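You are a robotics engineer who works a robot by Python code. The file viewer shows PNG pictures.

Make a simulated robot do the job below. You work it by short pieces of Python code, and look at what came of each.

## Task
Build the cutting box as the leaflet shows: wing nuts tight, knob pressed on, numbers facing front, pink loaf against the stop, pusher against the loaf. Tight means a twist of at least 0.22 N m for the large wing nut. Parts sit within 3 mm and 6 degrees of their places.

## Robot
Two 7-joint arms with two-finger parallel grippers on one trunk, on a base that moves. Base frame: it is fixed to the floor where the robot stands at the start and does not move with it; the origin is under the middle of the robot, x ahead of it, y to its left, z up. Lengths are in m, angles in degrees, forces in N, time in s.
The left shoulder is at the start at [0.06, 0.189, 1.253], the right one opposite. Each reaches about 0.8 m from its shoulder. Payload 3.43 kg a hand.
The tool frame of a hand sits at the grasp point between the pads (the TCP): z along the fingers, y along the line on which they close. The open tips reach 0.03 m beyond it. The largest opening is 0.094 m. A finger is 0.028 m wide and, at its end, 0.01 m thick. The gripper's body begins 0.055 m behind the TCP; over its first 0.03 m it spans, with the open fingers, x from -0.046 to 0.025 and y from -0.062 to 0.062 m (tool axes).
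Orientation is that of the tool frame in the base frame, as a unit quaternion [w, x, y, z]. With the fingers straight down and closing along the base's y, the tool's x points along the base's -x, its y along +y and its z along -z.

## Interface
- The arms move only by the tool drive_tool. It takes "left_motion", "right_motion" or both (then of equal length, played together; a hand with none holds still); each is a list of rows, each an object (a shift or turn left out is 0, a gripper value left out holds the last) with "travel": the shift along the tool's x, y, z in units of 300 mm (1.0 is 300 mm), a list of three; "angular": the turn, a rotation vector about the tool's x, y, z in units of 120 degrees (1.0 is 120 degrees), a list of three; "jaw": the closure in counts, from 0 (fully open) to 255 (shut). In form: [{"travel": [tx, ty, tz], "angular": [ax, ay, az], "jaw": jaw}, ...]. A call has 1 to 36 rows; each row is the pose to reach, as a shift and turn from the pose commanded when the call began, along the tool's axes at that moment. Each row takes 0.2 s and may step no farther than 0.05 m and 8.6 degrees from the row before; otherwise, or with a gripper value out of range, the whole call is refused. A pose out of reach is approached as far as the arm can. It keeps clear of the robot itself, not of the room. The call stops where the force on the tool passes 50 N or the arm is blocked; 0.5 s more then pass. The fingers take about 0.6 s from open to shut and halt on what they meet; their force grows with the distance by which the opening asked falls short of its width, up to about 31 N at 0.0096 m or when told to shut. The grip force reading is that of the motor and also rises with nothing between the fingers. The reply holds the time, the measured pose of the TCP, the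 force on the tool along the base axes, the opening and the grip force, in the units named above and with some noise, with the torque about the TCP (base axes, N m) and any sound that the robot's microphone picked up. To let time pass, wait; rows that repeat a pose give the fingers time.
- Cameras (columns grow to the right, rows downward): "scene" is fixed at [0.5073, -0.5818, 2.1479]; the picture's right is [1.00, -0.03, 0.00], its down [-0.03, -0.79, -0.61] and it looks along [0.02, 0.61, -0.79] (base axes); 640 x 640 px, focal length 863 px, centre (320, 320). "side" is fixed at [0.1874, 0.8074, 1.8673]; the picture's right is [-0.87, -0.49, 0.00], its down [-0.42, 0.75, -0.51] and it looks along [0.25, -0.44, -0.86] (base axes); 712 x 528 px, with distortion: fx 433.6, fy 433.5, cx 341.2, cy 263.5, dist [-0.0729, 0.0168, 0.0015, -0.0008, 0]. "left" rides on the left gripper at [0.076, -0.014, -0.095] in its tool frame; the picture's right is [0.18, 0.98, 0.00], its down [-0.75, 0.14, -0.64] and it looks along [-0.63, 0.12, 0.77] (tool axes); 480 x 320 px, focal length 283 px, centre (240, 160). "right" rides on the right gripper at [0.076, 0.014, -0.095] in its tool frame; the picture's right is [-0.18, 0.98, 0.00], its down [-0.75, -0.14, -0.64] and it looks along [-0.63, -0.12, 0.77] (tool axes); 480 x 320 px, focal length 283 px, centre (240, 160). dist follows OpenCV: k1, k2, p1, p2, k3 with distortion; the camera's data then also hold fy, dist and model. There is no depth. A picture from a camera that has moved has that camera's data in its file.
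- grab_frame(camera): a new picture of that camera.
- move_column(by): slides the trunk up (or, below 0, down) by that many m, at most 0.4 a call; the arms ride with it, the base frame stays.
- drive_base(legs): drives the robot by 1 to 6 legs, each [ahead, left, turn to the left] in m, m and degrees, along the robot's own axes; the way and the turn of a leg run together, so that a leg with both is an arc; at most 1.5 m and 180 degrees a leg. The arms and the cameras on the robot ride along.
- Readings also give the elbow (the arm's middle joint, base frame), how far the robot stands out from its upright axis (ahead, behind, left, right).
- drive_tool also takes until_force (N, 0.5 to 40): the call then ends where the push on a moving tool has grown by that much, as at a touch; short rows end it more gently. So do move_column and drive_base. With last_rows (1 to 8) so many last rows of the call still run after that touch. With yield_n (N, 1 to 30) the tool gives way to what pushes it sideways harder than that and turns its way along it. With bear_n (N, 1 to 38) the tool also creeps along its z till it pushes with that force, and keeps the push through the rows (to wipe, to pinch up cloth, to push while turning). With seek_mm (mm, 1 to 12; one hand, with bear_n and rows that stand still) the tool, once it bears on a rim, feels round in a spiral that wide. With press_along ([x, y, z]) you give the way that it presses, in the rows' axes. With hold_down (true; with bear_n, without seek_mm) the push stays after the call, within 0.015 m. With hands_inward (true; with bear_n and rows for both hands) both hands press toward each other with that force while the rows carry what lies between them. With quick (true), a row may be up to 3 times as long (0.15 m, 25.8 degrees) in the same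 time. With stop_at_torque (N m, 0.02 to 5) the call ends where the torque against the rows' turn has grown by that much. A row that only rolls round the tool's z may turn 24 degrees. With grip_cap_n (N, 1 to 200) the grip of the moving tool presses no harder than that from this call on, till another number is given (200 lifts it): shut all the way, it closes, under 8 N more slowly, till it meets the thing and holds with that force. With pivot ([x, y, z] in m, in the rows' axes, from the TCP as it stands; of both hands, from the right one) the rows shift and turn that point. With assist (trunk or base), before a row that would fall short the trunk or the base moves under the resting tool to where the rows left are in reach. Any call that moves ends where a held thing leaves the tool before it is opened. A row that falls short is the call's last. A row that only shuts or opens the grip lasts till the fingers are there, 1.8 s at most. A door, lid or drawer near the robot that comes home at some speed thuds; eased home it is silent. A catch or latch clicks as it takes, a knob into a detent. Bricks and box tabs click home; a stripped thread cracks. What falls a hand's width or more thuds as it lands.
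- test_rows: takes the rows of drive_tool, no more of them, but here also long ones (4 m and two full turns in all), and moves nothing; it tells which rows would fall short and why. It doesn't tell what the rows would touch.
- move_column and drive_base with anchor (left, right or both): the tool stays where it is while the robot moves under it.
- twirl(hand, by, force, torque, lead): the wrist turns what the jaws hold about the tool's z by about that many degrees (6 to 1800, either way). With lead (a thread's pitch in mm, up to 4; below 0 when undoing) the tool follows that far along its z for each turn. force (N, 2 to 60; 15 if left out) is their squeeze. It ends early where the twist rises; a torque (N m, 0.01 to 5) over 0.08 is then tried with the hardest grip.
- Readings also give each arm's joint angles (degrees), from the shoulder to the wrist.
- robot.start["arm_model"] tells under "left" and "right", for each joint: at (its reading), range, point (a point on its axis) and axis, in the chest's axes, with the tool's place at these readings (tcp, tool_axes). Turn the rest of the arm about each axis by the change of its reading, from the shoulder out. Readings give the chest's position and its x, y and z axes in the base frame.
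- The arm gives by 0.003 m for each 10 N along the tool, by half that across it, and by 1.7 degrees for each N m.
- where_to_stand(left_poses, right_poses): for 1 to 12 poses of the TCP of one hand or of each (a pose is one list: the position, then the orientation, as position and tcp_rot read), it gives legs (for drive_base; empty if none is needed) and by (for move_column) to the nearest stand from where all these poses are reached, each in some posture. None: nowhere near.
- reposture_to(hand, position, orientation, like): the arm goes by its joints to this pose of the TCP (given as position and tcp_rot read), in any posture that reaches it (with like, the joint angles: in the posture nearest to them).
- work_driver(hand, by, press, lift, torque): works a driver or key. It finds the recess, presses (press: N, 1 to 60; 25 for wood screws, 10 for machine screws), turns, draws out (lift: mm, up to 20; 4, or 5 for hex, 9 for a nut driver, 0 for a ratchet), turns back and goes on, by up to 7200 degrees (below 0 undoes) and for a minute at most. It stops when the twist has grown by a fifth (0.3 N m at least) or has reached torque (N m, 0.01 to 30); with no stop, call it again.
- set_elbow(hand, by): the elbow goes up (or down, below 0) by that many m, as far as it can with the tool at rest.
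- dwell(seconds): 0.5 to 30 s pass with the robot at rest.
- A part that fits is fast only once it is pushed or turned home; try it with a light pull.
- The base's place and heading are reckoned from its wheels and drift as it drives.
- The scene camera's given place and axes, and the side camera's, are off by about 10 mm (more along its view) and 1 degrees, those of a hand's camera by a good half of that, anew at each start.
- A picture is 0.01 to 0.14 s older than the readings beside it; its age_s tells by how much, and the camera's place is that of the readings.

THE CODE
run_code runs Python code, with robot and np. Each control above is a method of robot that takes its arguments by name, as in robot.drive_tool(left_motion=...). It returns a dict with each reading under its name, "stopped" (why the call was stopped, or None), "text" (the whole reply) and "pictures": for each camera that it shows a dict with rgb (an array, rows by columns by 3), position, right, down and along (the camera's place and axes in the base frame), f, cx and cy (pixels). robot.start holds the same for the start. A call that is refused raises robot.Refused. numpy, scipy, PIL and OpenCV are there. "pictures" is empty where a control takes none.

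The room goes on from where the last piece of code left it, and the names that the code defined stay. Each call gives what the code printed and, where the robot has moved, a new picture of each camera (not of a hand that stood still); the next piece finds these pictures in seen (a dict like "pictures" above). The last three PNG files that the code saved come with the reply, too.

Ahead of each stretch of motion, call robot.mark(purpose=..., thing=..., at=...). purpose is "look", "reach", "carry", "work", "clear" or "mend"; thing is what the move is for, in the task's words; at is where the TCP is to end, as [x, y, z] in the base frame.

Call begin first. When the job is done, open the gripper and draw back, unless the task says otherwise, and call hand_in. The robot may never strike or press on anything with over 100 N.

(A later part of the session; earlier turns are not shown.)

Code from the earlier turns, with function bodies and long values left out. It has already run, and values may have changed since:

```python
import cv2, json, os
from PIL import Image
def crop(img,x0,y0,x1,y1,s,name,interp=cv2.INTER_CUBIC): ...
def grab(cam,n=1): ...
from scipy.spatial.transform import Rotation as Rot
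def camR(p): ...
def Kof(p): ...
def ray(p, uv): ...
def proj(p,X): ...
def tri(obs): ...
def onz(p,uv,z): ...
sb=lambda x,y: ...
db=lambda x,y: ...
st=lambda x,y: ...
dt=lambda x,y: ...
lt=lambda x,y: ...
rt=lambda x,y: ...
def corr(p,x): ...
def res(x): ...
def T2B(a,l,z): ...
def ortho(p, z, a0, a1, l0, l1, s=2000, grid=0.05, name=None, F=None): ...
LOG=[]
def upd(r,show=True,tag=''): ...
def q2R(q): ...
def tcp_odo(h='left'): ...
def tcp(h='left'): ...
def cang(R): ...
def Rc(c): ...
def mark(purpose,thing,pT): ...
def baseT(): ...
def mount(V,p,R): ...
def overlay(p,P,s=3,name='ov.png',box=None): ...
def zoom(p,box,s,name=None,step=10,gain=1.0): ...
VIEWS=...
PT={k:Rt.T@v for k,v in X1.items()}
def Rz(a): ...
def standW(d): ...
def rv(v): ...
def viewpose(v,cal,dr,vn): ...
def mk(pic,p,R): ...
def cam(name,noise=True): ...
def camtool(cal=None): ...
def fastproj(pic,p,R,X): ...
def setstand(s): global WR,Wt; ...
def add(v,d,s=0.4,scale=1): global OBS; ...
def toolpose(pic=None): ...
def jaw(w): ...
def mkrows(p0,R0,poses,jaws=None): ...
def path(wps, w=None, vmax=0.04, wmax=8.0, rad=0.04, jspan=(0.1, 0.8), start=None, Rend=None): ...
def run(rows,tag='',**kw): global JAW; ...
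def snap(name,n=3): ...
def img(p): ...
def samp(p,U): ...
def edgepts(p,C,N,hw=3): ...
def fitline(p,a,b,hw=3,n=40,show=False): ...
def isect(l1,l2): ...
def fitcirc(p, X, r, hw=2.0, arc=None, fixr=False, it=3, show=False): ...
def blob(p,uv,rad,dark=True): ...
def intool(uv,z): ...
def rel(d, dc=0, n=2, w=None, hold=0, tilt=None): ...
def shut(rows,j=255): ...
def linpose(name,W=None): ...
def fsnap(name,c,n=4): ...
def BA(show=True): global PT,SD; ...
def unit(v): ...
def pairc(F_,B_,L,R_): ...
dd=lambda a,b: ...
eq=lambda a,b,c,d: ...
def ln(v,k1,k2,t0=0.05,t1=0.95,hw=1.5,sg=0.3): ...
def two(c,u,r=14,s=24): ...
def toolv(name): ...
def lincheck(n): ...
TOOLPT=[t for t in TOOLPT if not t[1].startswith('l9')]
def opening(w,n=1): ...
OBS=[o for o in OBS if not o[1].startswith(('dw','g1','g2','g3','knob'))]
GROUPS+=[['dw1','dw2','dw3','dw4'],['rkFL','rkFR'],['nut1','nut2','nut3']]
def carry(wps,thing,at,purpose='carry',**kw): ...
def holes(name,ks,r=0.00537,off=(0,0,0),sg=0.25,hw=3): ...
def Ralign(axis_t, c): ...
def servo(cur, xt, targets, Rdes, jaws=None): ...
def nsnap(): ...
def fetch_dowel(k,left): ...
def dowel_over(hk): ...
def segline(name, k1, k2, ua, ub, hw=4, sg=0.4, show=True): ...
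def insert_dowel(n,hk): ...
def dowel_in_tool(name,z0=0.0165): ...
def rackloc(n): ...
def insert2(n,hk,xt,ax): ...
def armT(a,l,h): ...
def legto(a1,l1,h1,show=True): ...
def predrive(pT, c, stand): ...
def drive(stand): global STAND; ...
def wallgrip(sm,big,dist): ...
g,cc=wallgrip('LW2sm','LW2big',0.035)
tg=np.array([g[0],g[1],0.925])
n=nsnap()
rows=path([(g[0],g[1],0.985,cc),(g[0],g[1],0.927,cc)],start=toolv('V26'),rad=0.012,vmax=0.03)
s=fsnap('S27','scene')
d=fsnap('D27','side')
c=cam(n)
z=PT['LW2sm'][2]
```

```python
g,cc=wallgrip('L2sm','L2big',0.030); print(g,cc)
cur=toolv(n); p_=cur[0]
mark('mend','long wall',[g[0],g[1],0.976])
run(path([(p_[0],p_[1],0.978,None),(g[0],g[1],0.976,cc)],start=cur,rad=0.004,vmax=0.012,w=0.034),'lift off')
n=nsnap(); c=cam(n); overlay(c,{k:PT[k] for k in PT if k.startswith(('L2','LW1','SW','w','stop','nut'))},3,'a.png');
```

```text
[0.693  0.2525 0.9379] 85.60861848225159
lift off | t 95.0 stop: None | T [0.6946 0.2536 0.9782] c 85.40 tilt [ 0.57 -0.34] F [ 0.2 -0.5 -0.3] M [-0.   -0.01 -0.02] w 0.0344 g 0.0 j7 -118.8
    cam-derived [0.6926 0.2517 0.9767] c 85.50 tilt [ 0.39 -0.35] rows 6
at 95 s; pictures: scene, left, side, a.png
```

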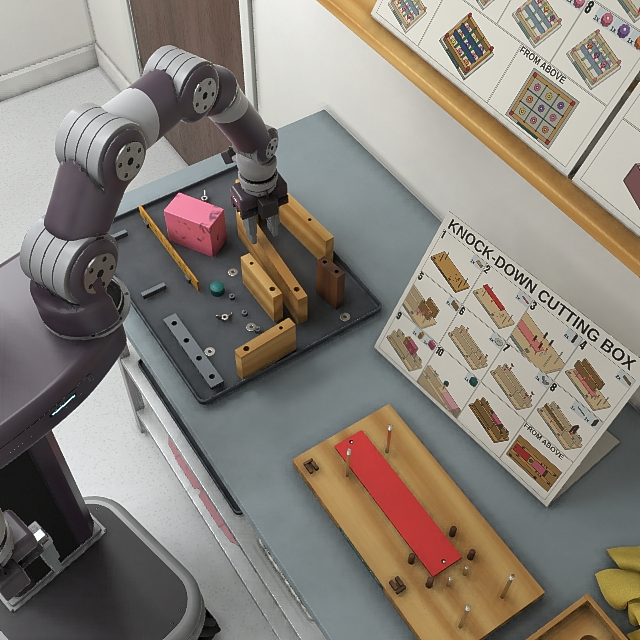

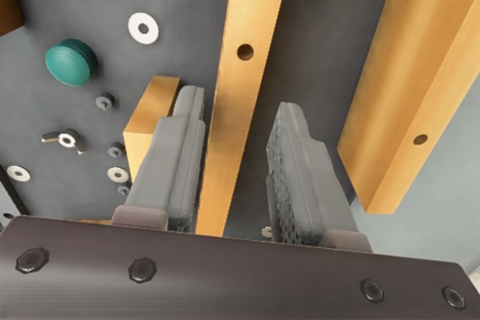

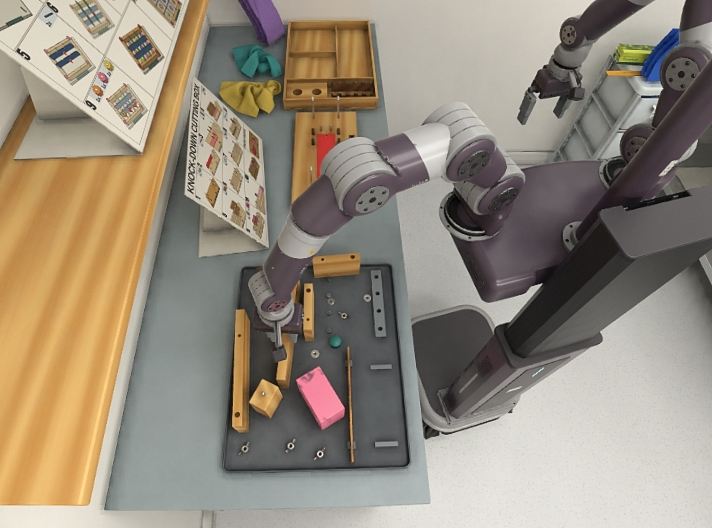

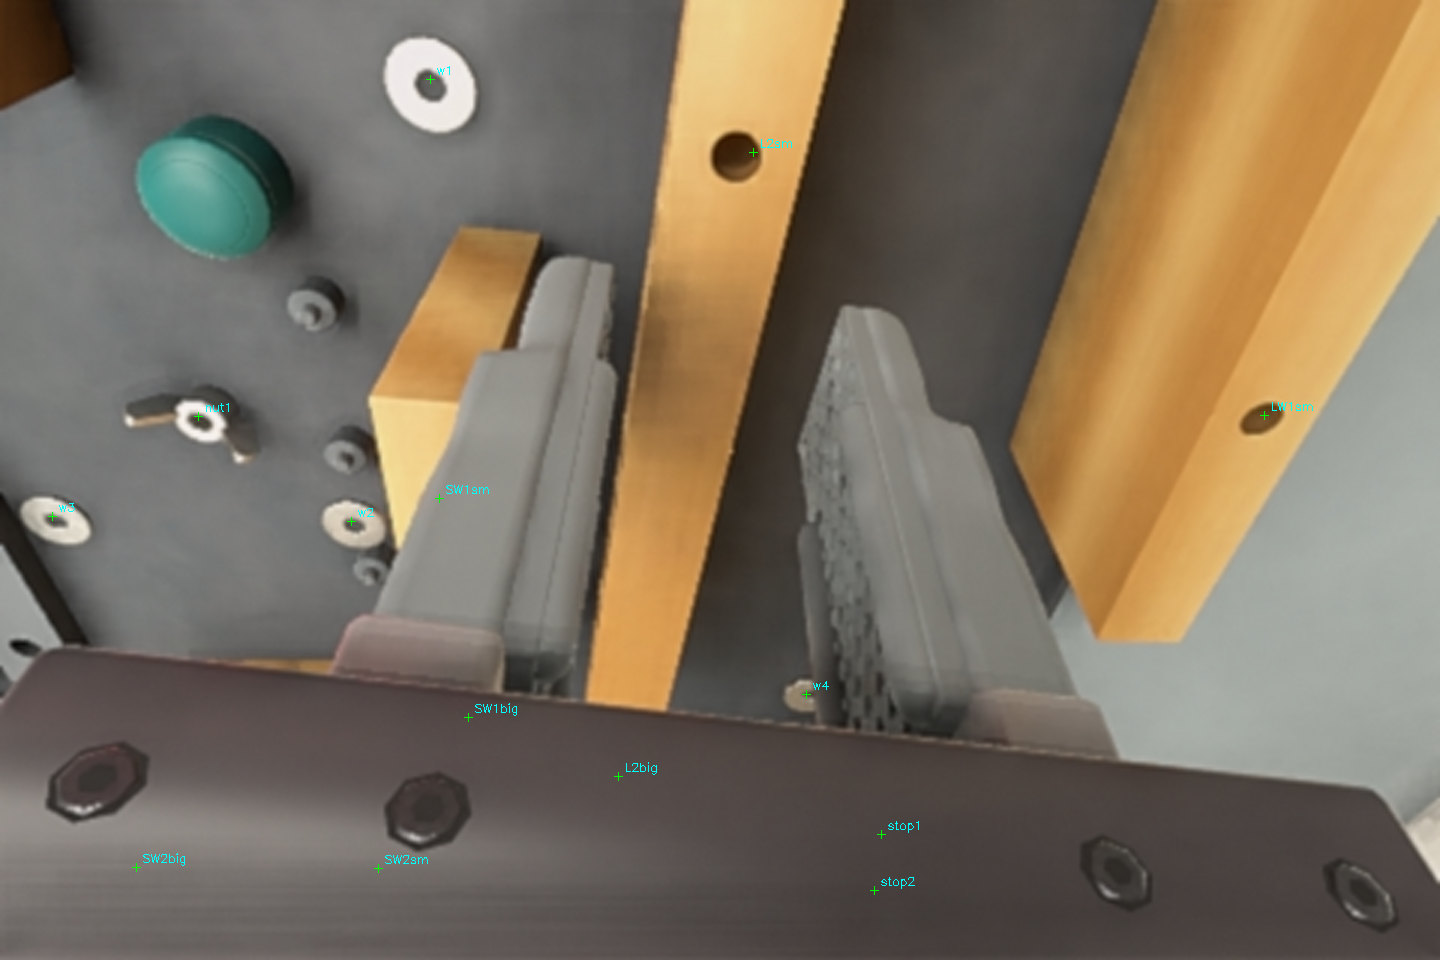

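```python
for k in('w1','w2','w3'): add(n,{k:fitcirc(c,PT[k],0.01,hw=3,show=True)[0]},0.3)
add(n,{'LW1sm':fitcirc(c,PT['LW1sm'],0.0036,hw=3,show=True)[0],'nut1':(201/3,421/3)},0.35)
BA(); c=cam(n); z=PT['LW1sm'][2]
u,Xs,_=fitcirc(c,onz(c,(245.3,52.3),z),0.0036,show=True)
E=[np.array([onz(c,u,z) for u in l]) for l in(fitline(c,(227.5,3),(196,230),show=True),fitline(c,(281,3),(223,232),show=True))]
print(E); yaws=[np.degrees(np.arctan2(*(e[0]-e[1])[[1,0]])) for e in E]; print(yaws,'thick',np.cross(unit(E[0][0]-E[0][1]),E[1].mean(0)-E[0][0])[2])
cc=np.mean(yaws); g=Xs-0.030*np.array([np.cos(np.radians(cc)),np.sin(np.radians(cc)),0]); cur=toolv(n); print(g,cur[0])
mark('reach','long wall',[g[0],g[1],0.927])
run(servo(cur,[0,0,0],[([g[0],g[1],0.970],2),([g[0],g[1],0.927],9)],Rc(cc)),'down',until_force=8)
n=nsnap(); zoom(cam(n),(100,0,380,250),5,'a.png');
```

```text
circ [0.6289 0.2641 0.8645] d 19.59 mm mad 0.06 mm
circ [0.5908 0.1265 0.8645] d 19.60 mm mad 0.12 mm
circ [0.4973 0.1187 0.8645] d 20.02 mm mad 0.14 mm
circ [0.7968 0.2438 0.9374] d 7.34 mm mad 0.05 mm
left [-0.6 -1.3  7.3] [ 0.17  0.59 -0.06] +- [0.2 0.4 0.7] [0.08 0.07 0.05] tip [-0.3  0.4 -0.1] 1.1 cam [ 0.0722 -0.0139 -0.0886]
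drift {1: array([-2.02,  1.15,  0.32]), 2: array([-0.79,  6.32,  1.39])}
V27 [ 0.07 -0.94 -0.79] [-0.05   0.033  0.088]
V28 [-0.07  0.76  0.15] [ 0.037 -0.017 -0.052]
circ [0.6928 0.2824 0.9374] d 7.44 mm mad 0.04 mm
line mad 0.16 g 45.8
line mad 0.08 g 59.8
[array([[0.6833, 0.3012, 0.9374],
       [0.672 , 0.1489, 0.9374]]), array([[0.7046, 0.3036, 0.9374],
       [0.6928, 0.1482, 0.9374]])]
[np.float64(85.74564855755106), np.float64(85.67268404249428)] thick -0.02091022559979778
[0.6906 0.2525 0.9374] [0.6925 0.2529 0.9768]
down | t 97.7 stop: None | T [0.6922 0.2521 0.9266] c 86.00 tilt [0.09 0.31] F [ 0.   0.1 -0.2] M [0.01 0.   0.01] w 0.0344 g 0.0 j7 -116.5
    cam-derived [0.6911 0.2511 0.9255] c 85.86 tilt [0.21 0.45] rows 11
at 98 s; pictures: scene, left, side, a.png
```

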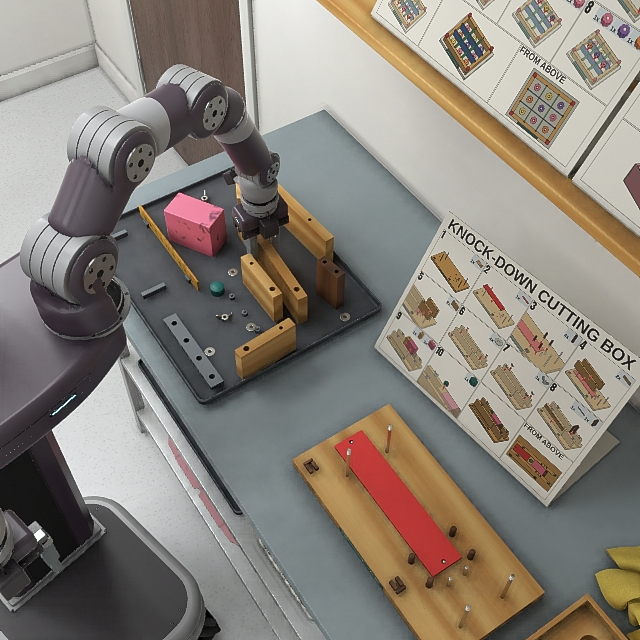

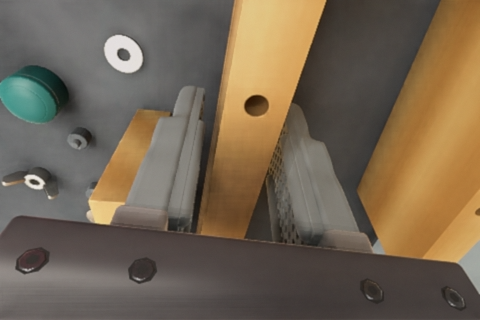

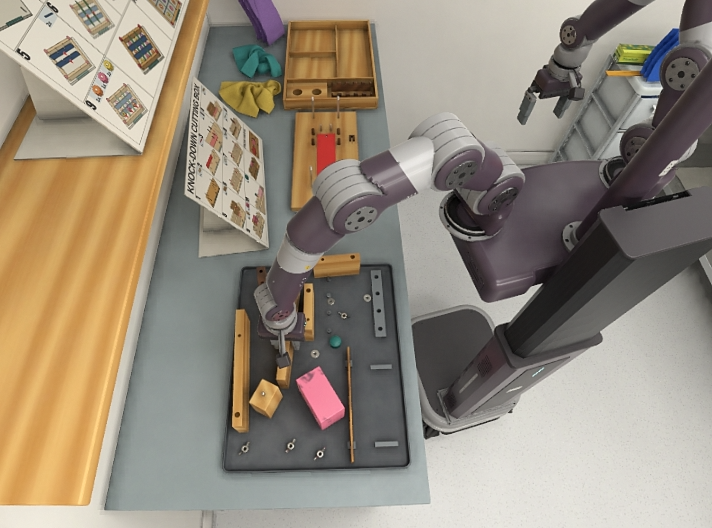

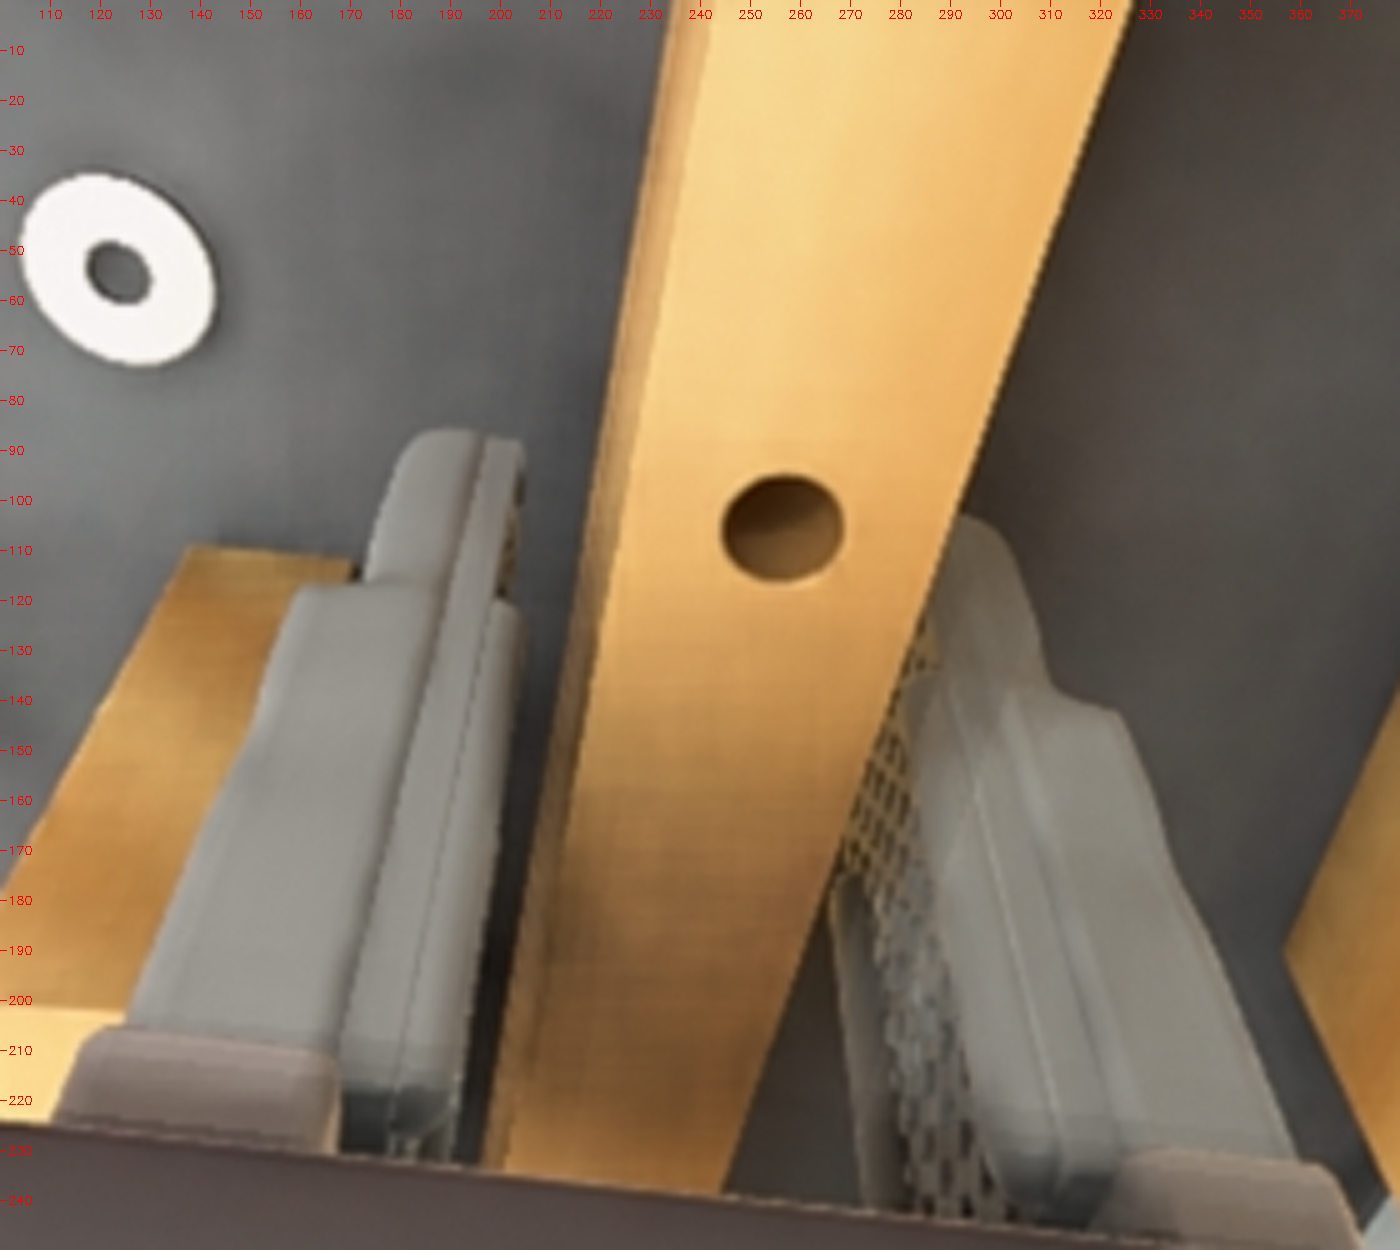

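```python
c=cam(n); add(n,{'w1':fitcirc(c,PT['w1'],0.01,hw=3,show=True)[0],'nut1':blob(c,(34.5,182),4.5)},0.3)
npre=n
run([{'travel':[0,0,0],'angular':[0,0,0],'jaw':255}],'grip wall',grip_cap_n=200)
n=nsnap(); c=cam(n); add(n,{'w1':fitcirc(c,PT['w1'],0.01,hw=3,show=True)[0],'nut1':blob(c,(34.5,182),4.5)},0.3)
BA()
def ctool(name): return mk(VIEWS[name]['pic'],camtool()['position'],camR(camtool()))
def wall_in_tool(name,zt,x0=0.030,v0=3,v1=228,r=0.0036):
    ct=ctool(name); u,X,rr=fitcirc(ct,[x0,0,zt],r,hw=6,show=True); out=[]
    for y,z in((0.010,zt),(-0.010,zt),(-0.010,zt+0.075)):
        U=proj(ct,np.linspace([0.09,y+X[1],z],[-0.15,y+X[1],z],300)); a,b=U[np.abs(U[:,1]-v0).argmin()],U[np.abs(U[:,1]-v1).argmin()]
        if z>zt: b=U[np.abs(U[:,1]-100).argmin()]
        l=fitline(ct,a,b,2.5); A,B=onz(ct,l[0],z),onz(ct,l[1],z); k=(A[1]-B[1])/(A[0]-B[0]); out.append((A[1]+k*(X[0]-A[0]),np.degrees(np.arctan(k))))
    print('edges y at hole, yaw',np.round(out,4).tolist()); return X,out
for nm in(npre,n):
    p_,R_=toolv(nm); print(p_,cang(R_),np.degrees(R_[:2,2])); zt=(R_.T@(np.array([Xs[0],Xs[1],0.9374])-p_)); print('hole by map',zt); wall_in_tool(nm,zt[2])
Gw=toolv(n)
```

```text
circ [0.6295 0.2655 0.8646] d 19.51 mm mad 0.04 mm
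grip wall | t 98.3 stop: None | T [0.692  0.2528 0.9265] c 86.00 tilt [0.09 0.31] F [-0.2  0.1  0.4] M [0.01 0.04 0.03] w 0.0241 g 31.1 j7 -116.5
    cam-derived [0.691  0.2512 0.9255] c 85.89 tilt [0.14 0.34] rows 1
circ [0.6296 0.2646 0.8646] d 19.50 mm mad 0.05 mm
left [-0.6 -1.3  7.3] [ 0.17  0.59 -0.06] +- [0.2 0.4 0.7] [0.08 0.07 0.05] tip [-0.3  0.4 -0.1] 1.1 cam [ 0.0722 -0.0139 -0.0886]
drift {1: array([-2.  ,  1.15,  0.32]), 2: array([-0.94,  6.45,  1.41])}
V29 [-0.15 -0.04  0.19] [-0.009  0.01  -0.019]
V30 [-0.44  0.53 -0.26] [0.03  0.008 0.041]
[0.6907 0.2513 0.9257] 85.85974327795513 [0.1954 0.4457]
hole by map [ 0.0313 -0.0001 -0.0114]
circ [ 0.0313 -0.0003 -0.0114] d 7.46 mm mad 0.03 mm
edges y at hole, yaw [[0.0097, 0.1009], [-0.0101, 0.0585], [-0.0103, 0.2916]]
[0.6904 0.252  0.9252] 85.94481249697296 [0.1272 0.3727]
hole by map [ 0.0307  0.0003 -0.012 ]
circ [ 0.0312  0.     -0.012 ] d 7.44 mm mad 0.03 mm
edges y at hole, yaw [[0.0099, 0.0961], [-0.0097, -0.2322], [-0.0099, 0.265]]
at 98 s; pictures: scene, left, side
```

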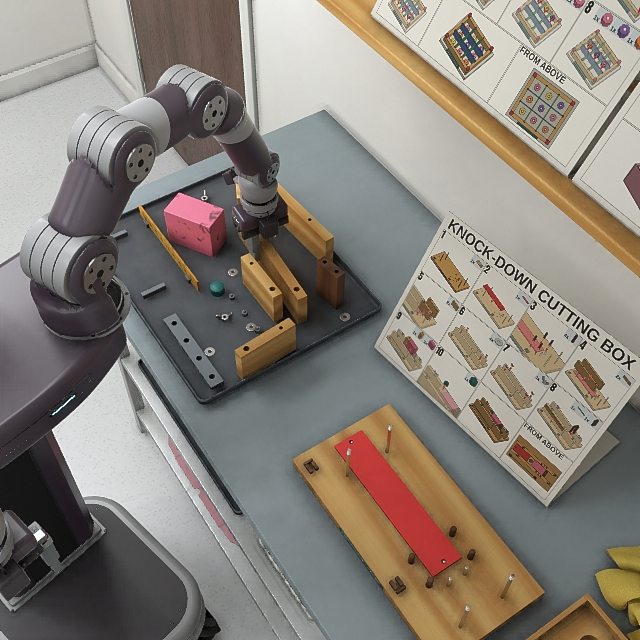

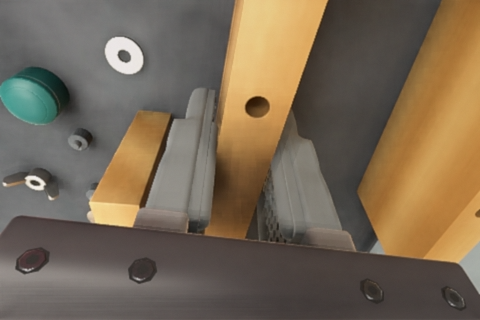

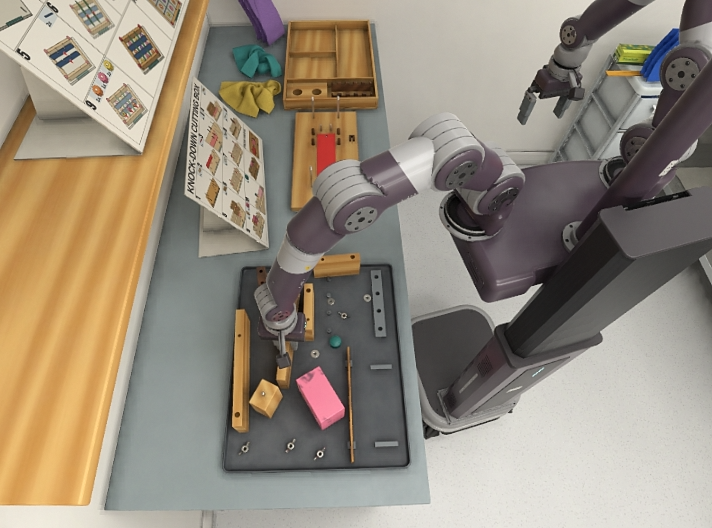

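```python
Wl=dict(top=np.array([0.0312,0,-0.012]),ax=unit(np.array([(Gw[1].T@[0,0,-1.])[0],0,1])),span=-0.175)
Wl['bot']=Wl['top']+0.075*Wl['ax']; print(Wl)
p,R=toolpose(); S_=PT['sBLt']; dv=PT['sBLt']-PT['h_BL']; cb=np.degrees(np.arctan2(dv[1],dv[0])); print(cb)
Rd=Ralign(Wl['ax'],cb); tg=S_+[0,0,0.008]-Rd@Wl['bot']; e=Rot.from_matrix(Rc(cb).T@Rd).as_rotvec()
carry([(p[0],p[1],1.055,None),(tg[0],tg[1]+0.02,1.055,cb),(tg[0],tg[1],tg[2],cb)],'long wall',tg-[0,0,0.093],rad=0.025,vmax=0.035,Rend=e)
n=nsnap(); c=cam(n); overlay(c,{k:PT[k] for k in PT if k.startswith(('h_','s','c_','pin'))},3,'a.png')
s=fsnap('S31','scene'); d=fsnap('D31','side'); zoom(s,(330,370,530,600),5,'b.png',step=20); zoom(d,(280,90,370,220),9,'c.png');
```

```text
{'top': array([ 0.0312,  0.    , -0.012 ]), 'ax': array([-0.0066,  0.    ,  1.    ]), 'span': -0.175, 'bot': array([0.0307, 0.    , 0.063 ])}
89.90879323531593
carry long wall | t 102.9 stop: None | T [ 0.6413 -0.264   1.041 ] c 89.51 tilt [-0.27  0.24] F [-0.3  0.2 -1.2] M [ 0.04 -0.02  0.01] w 0.0241 g 31.1 j7 -44.6
    cam-derived [ 0.6405 -0.2657  1.04  ] c 89.46 tilt [-0.22  0.18] rows 21
at 103 s; pictures: scene, left, side, a.png, b.png, c.png
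```

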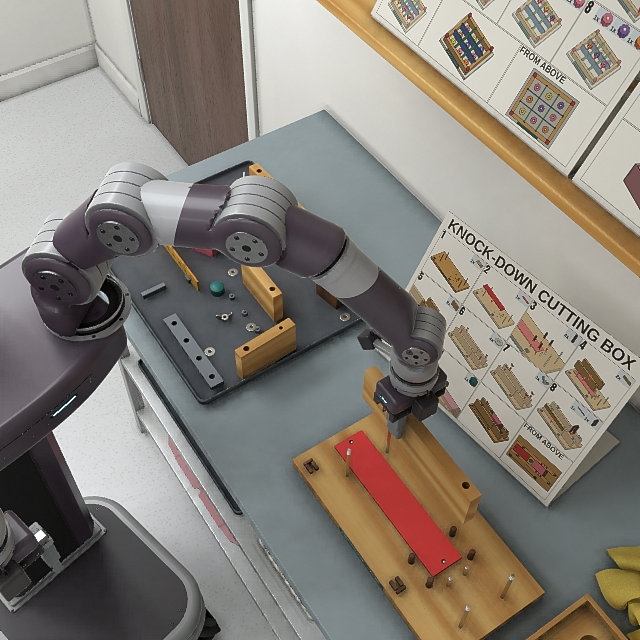

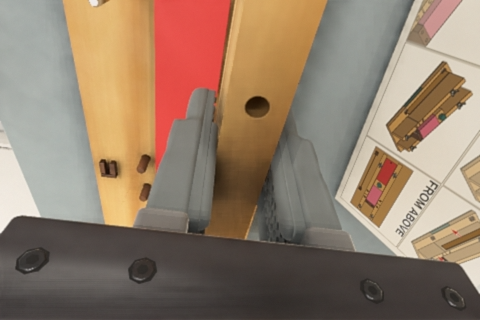

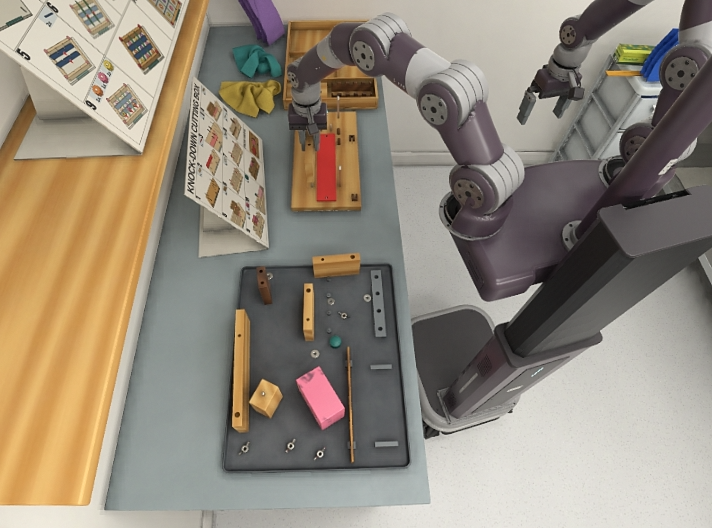

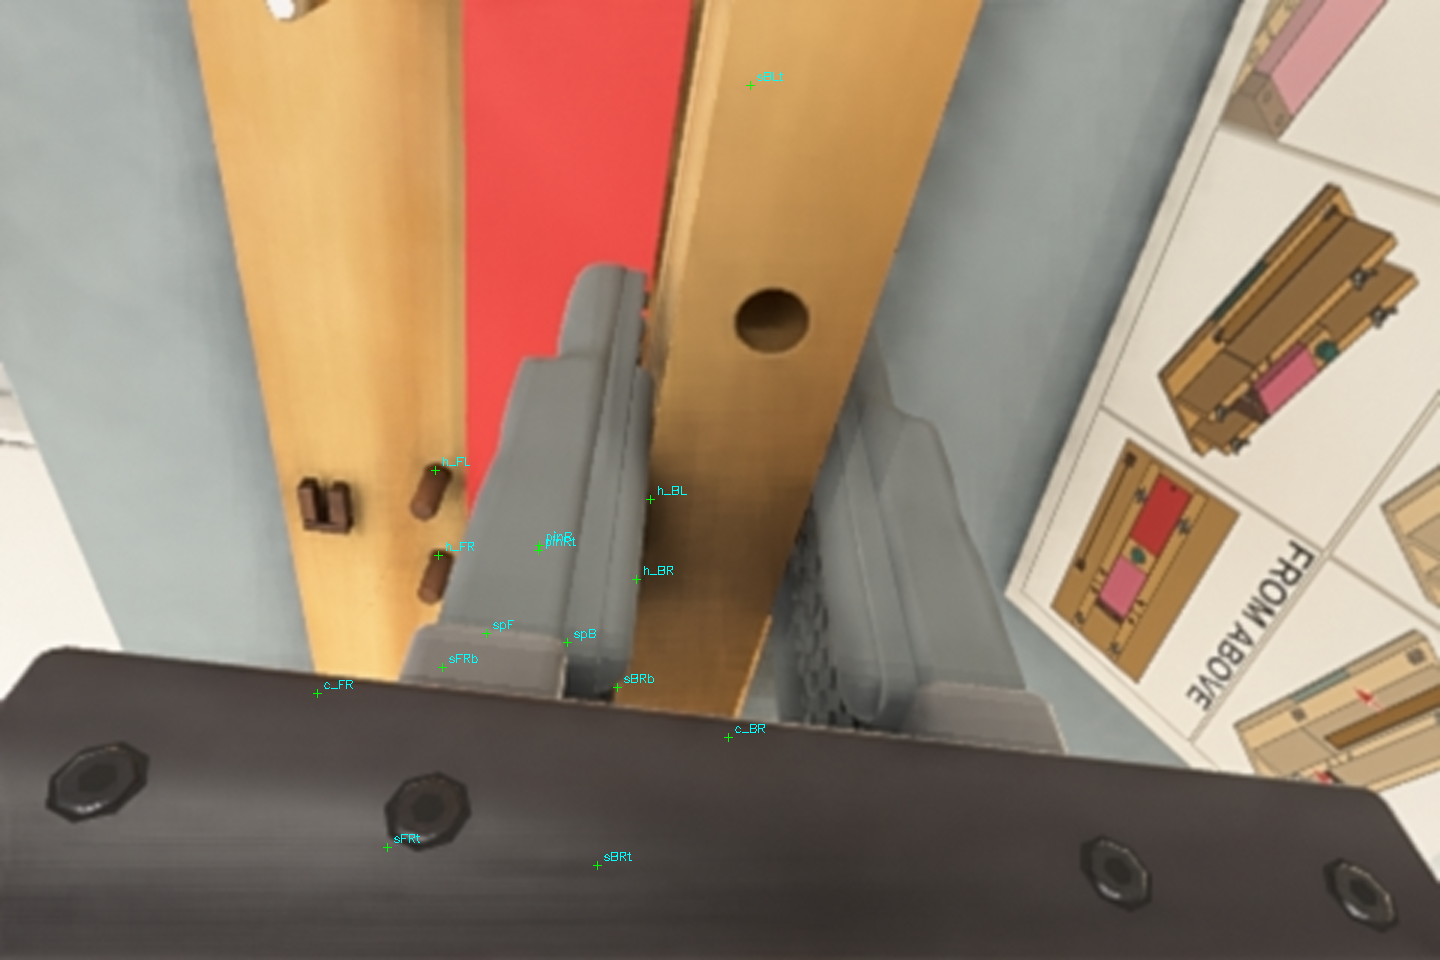

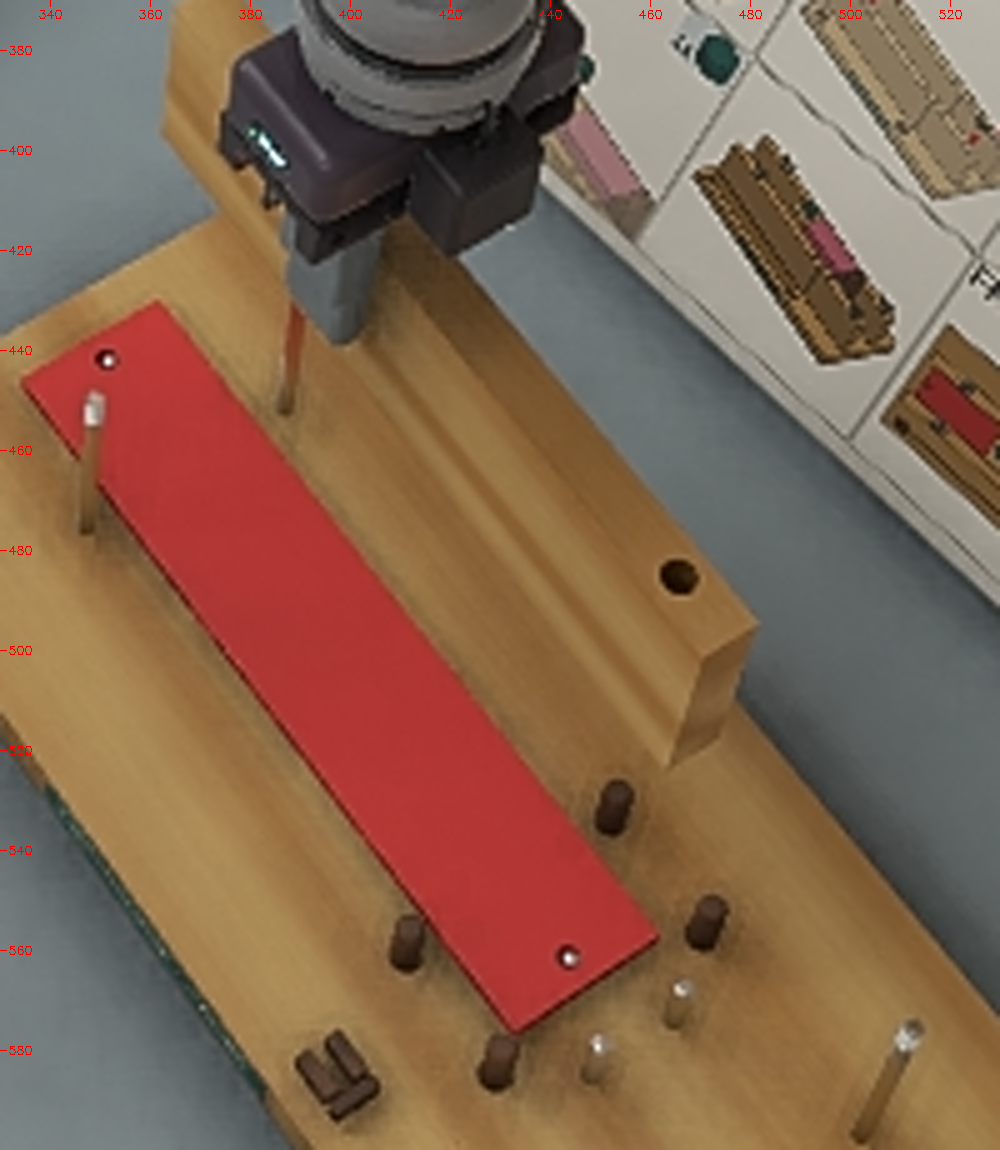

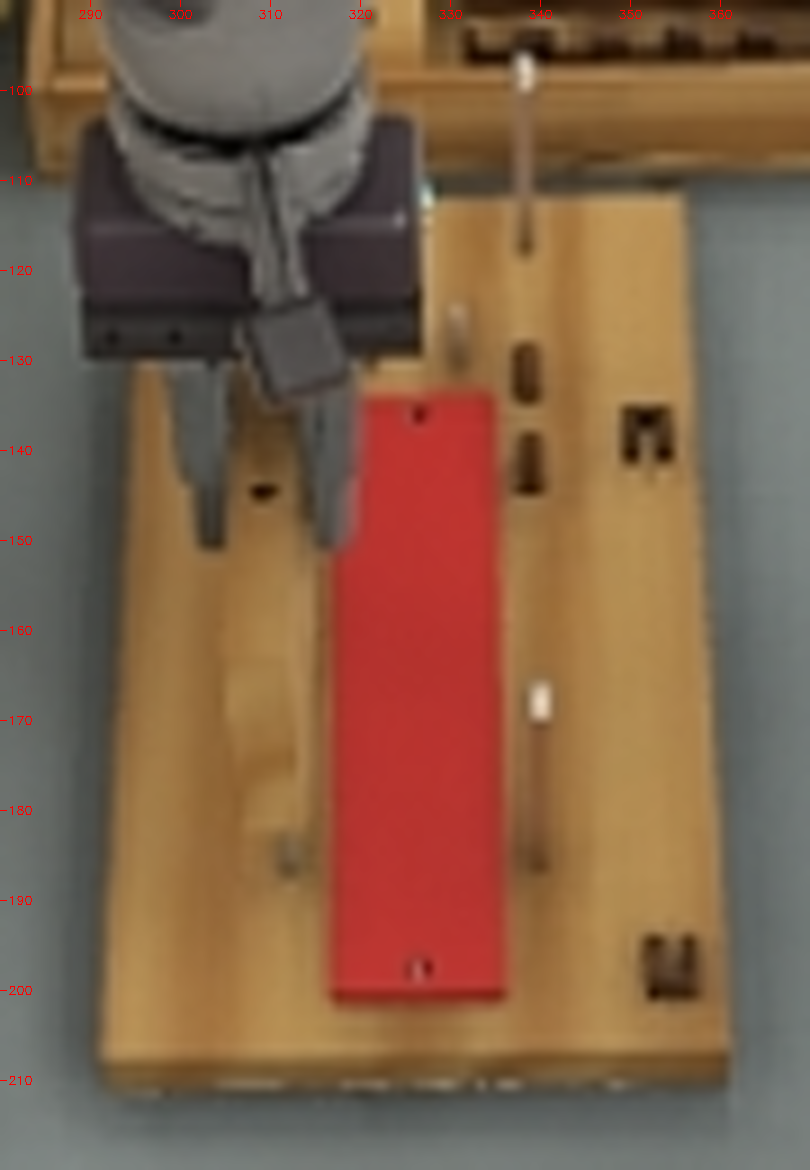

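```python
def tiles(items,name,r=12,s=16,cols=5):
    ims=[]
    for vn,u in items:
        c=cam(vn) if isinstance(vn,str) else vn; H,W=c['rgb'].shape[:2]
        x0=int(np.clip(u[0]-r,0,W-2*r));y0=int(np.clip(u[1]-r,0,H-2*r)); im=zoom(c,(x0,y0,x0+2*r,y0+2*r),s,step=5)
        cv2.drawMarker(im,(int((u[0]-x0)*s),int((u[1]-y0)*s)),(0,255,0),0,9,1)
        if isinstance(vn,str): cv2.putText(im,vn,(2*r*s-50,2*r*s-8),0,0.5,(0,255,255),1)
        ims.append(im)
    while len(ims)%cols: ims.append(ims[0]*0)
    Image.fromarray(np.vstack([np.hstack(ims[i:i+cols]) for i in range(0,len(ims),cols)])).save(name)
PT['dFL']=PT['h_FL']+[0,0,0.022];PT['dFR']=PT['h_FR']+[0,0,0.022];PT['dBL']=PT['h_BL']+[0,0,0.022];PT['dBR']=PT['h_BR']+[0,0,0.022]
it=[(n,proj(c,PT[k])[0]) for k in('sFLt','dFL','dFR')]+[(n,(109,168)),(n,(335,198))]+[('S31',proj(s,PT[k])[0]) for k in('sFLt','dFL','dFR','dBL','dBR')]+[('V17',proj(cam('V17'),PT['dFL'])[0]),('V6',(391,194)),('S0',(547,506)),('D31',(309,144)),('V16',proj(cam('V16'),PT['sFRt'])[0])]
tiles(it,'a.png')
```

```text
at 103 s; pictures: a.png
```

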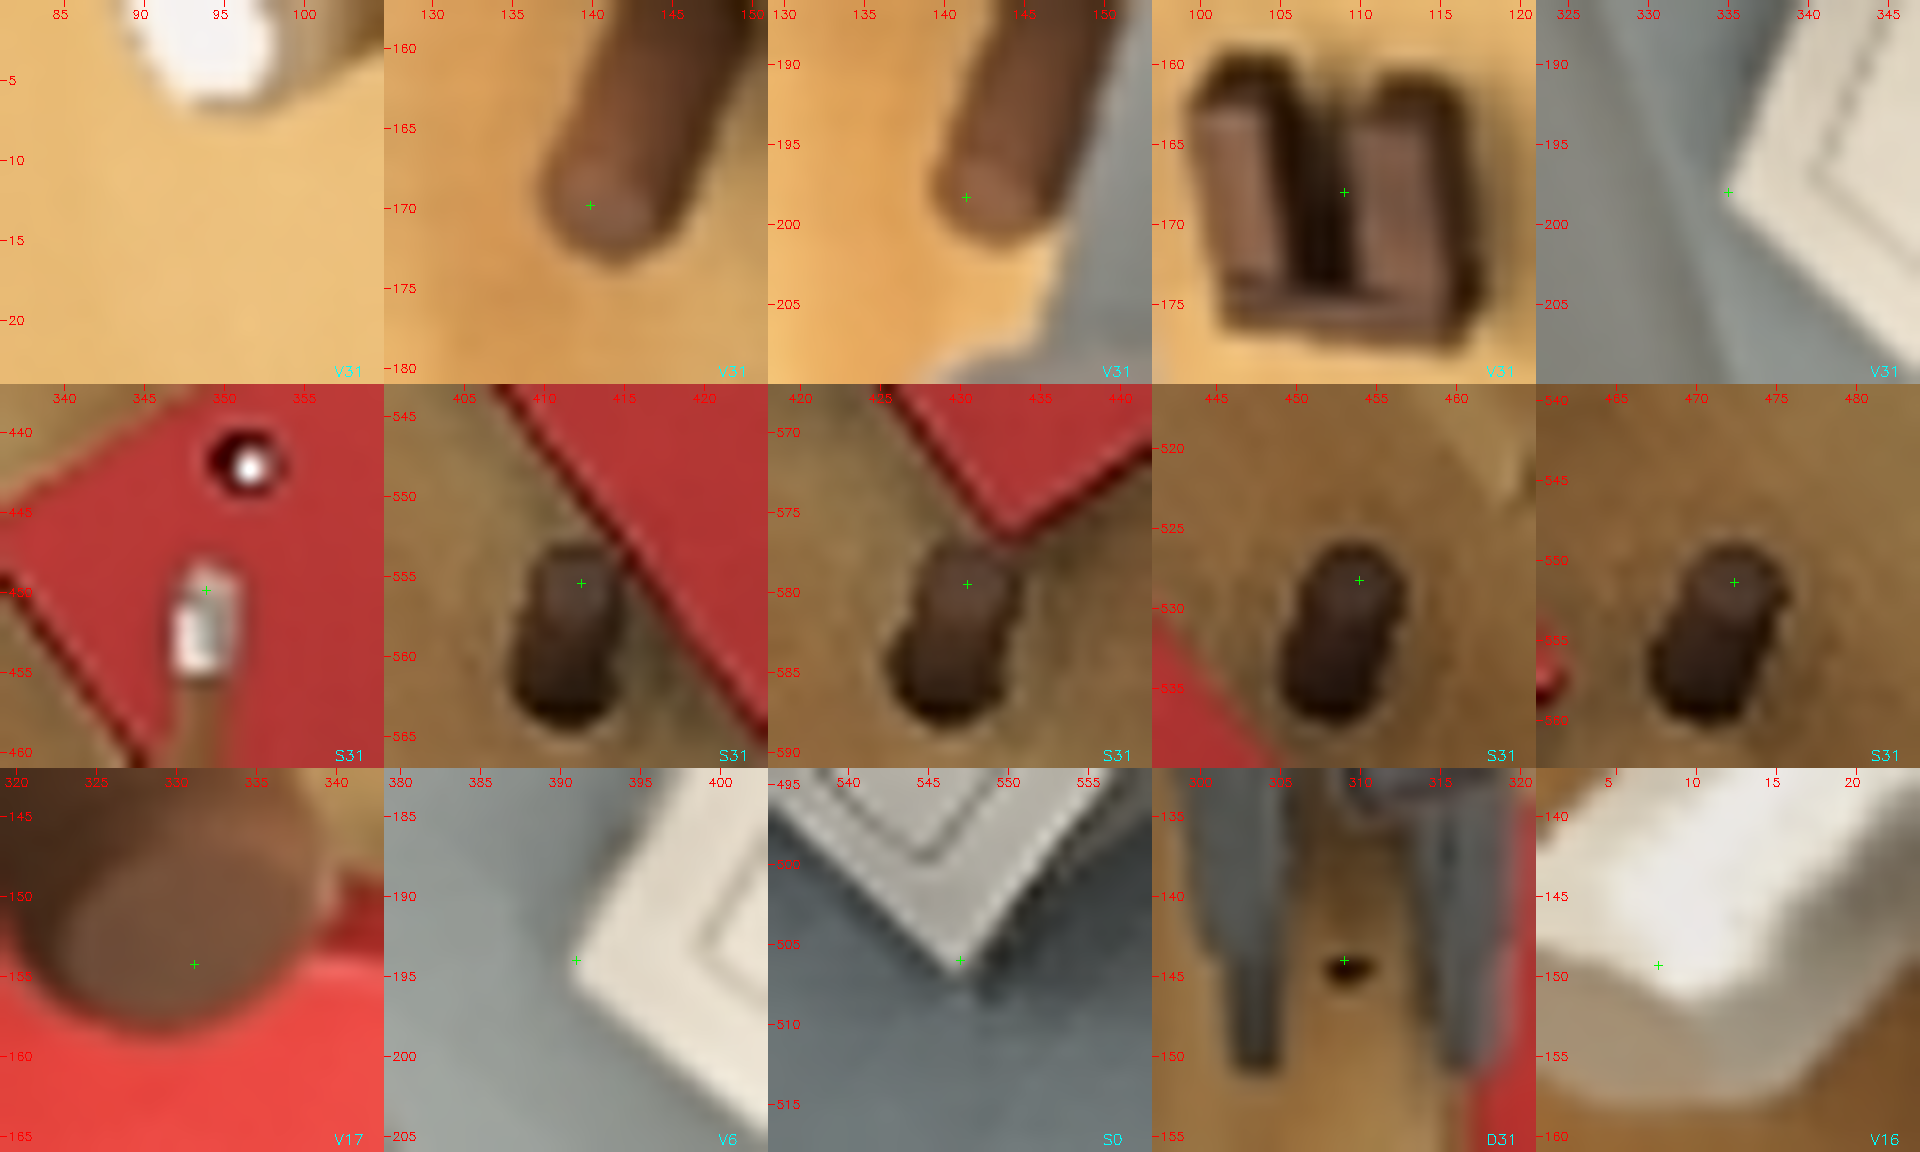

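```python
tiles([('V16',(18,143)),('V20',(20,160)),('V1',(117,200))],'a.png',r=22,s=14,cols=3)
```

```text
at 103 s; pictures: a.png
```

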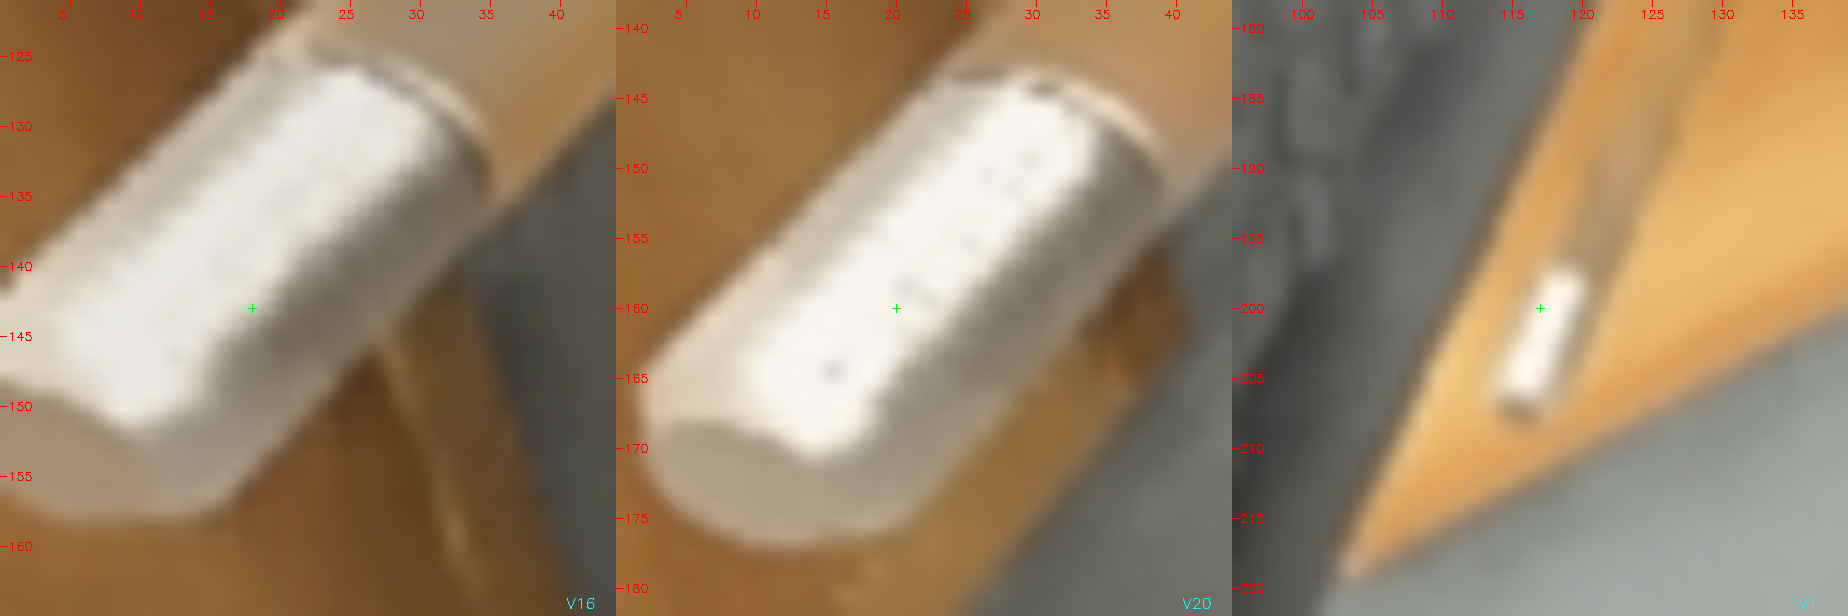

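```python
OBS=[(v_,k,uv+([0.1,-0.5] if v_=='S0' else [0,-0.5]),0.4) if (v_ in('S0','D0') and k in('sFLt','sBLt','sFRt','sBRt')) else (v_,k,uv,sg) for v_,k,uv,sg in OBS]
add('V16',{'sFRt':(3.8,153.5)},0.5); add('V20',{'sBRt':(9.5,172.5)},0.5); add('V1',{'sBLt':(115.5,207.3)},0.5)
add(n,{'dFL':(140.8,170.0),'dFR':(143.0,198.5),'lfR':(334.7,198.3)},0.4); add('V6',{'lfR':(390.2,195.0)},0.5); add('S0',{'lfR':(547,507.2)},0.5)
add('S31',{'dFL':(411.9,555.0),'dFR':(430.7,579.0),'dBL':(453.8,528.2),'dBR':(472.5,551.3)},0.3); add('V17',{'dFL':(329.5,152.7)},0.5); add('V16',{'dFL':(960/3,330/3)},0.5); add('V24',{'dBR':(464/3,291/3)},0.5)
GROUPS.append(['dFL','dFR','dBL','dBR'])
c=cam(n); u,X,r_=fitcirc(c,PT['sFLt'],0.0024,arc=(-170,-60),fixr=True,show=True,hw=2); print(u)
add(n,{'sFLt':(93.8,2.0)},0.7)
segline(n,'c_FL','c_FR',('v',5),('v',215))
s=cam('S31'); d=cam('D31')
def wallobs(n,sn,dn,Wl,ub=None,us=None):
    p,R=toolv(n); xb=Wl['top']+Wl['span']*np.cross([0,1,0],Wl['ax'])
    if ub is not None:
        PT['b'+n]=p+R@xb; add(sn,{'b'+n:blob(cam(sn),ub,6)},0.25); TOOLPT.append((n,'b'+n,xb,np.array([0.0004,0.0006,0.0007])))
    if us is not None:
        PT['s'+n]=p+R@Wl['top']; add(dn,{'s'+n:blob(cam(dn),us,3.5)},0.3); TOOLPT.append((n,'s'+n,Wl['top'],np.array([0.0003,0.0002,0.0004])))
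wallobs(n,'S31','D31',Wl,(465.7,485.4),(309.2,144.6))
BA()
def wallrep(n,Wl,sk,hk):
    p,R=toolv(n); b=p+R@Wl['bot']; ax=R@Wl['ax']; xb=Wl['bot']+Wl['span']*np.cross([0,1,0],Wl['ax'])
    print('tool',p,'c %.2f'%cang(R),'lean',np.degrees(ax[:2]).round(2),'stud hole - stud tip',((b-PT[sk])*1e3).round(1),'dowel hole - hole',((p+R@xb-PT[hk])*1e3).round(1))
    if 'b'+n in PT: print('big hole in tool',R.T@(PT['b'+n]-p),'vs',Wl['top']+Wl['span']*np.cross([0,1,0],Wl['ax']))
wallrep(n,Wl,'sBLt','h_BL'); wall_in_tool(n,-0.012); print(PT['sBLt'],PT['sFLt'],PT['dBL'],PT['h_BL'])
```

```text
circ [ 0.5604 -0.2357  0.9664] d 4.80 mm mad 0.10 mm
[93.7045  0.7829]
line mad 0.05 g 21.8
left [-0.7 -1.2  6.9] [ 0.17  0.62 -0.07] +- [0.2 0.4 0.6] [0.07 0.07 0.05] tip [-0.3  0.5 -0.2] 1.0 cam [ 0.0724 -0.014  -0.089 ]
drift {1: array([-1.91,  1.12,  0.33]), 2: array([-1.21,  6.68,  1.37])}
V30 [-0.35  0.43 -0.26] [0.028 0.004 0.049]
V31 [-0.46  0.52 -0.41] [ 0.047 -0.022 -0.001]
tool [ 0.6396 -0.265   1.0395] c 89.42 lean [-0.21 -0.15] stud hole - stud tip [-1.7  0.5  7.8] dowel hole - hole [-3.3  0.2 95.4]
big hole in tool [-0.144  -0.0004 -0.0128] vs [-0.1438  0.     -0.0132]
circ [ 0.0312 -0.     -0.012 ] d 7.49 mm mad 0.04 mm
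edges y at hole, yaw [[0.0099, 0.0228], [-0.0097, -0.2592], [-0.01, 0.1578]]
[ 0.6414 -0.2345  0.9689] [ 0.5604 -0.2344  0.9688] [ 0.6414 -0.4087  0.9028] [ 0.6412 -0.4092  0.8818]
at 103 s; pictures: none, as the robot has not moved
```

```python
S_=PT['sBLt']; cb=89.93
run(servo(toolv(n),Wl['bot'],[(S_+[0,0,0.003],3),(S_+[0,0,-0.010],5),(np.r_[S_[:2],0.912],10)],Ralign(Wl['ax'],cb)),'wall on stud',until_force=6)
n=nsnap(); c=cam(n); overlay(c,{k:PT[k] for k in PT if k.startswith(('h_','s','c_','pin','d','lf')) and 'V' not in k},3,'a.png')
s=fsnap('S32','scene'); d=fsnap('D32','side'); zoom(s,(330,370,530,600),5,'b.png',step=20);
```

```text
wall on stud | t 105.5 stop: stopped in row 10 (left hand): the force on the tool changed by as much as was asked; the commanded pose now lies on the row's line, as far along as the tool got | T [ 0.6421 -0.2637  1.0211] c 89.99 tilt [-0.33  0.34] F [ 0.8 -0.1 -1.7] M [0.06 0.   0.  ] w 0.0241 g 31.4 j7 -44.2
    ["stopped in row 10 (left hand): the force on the tool changed by as much as was asked; the commanded pose now lies on the row's line, as far along as the tool got"]
    cam-derived [ 0.6417 -0.2649  1.0196] c 89.95 tilt [-0.27  0.38] rows 18
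at 106 s; pictures: scene, left, side, a.png, b.png
```

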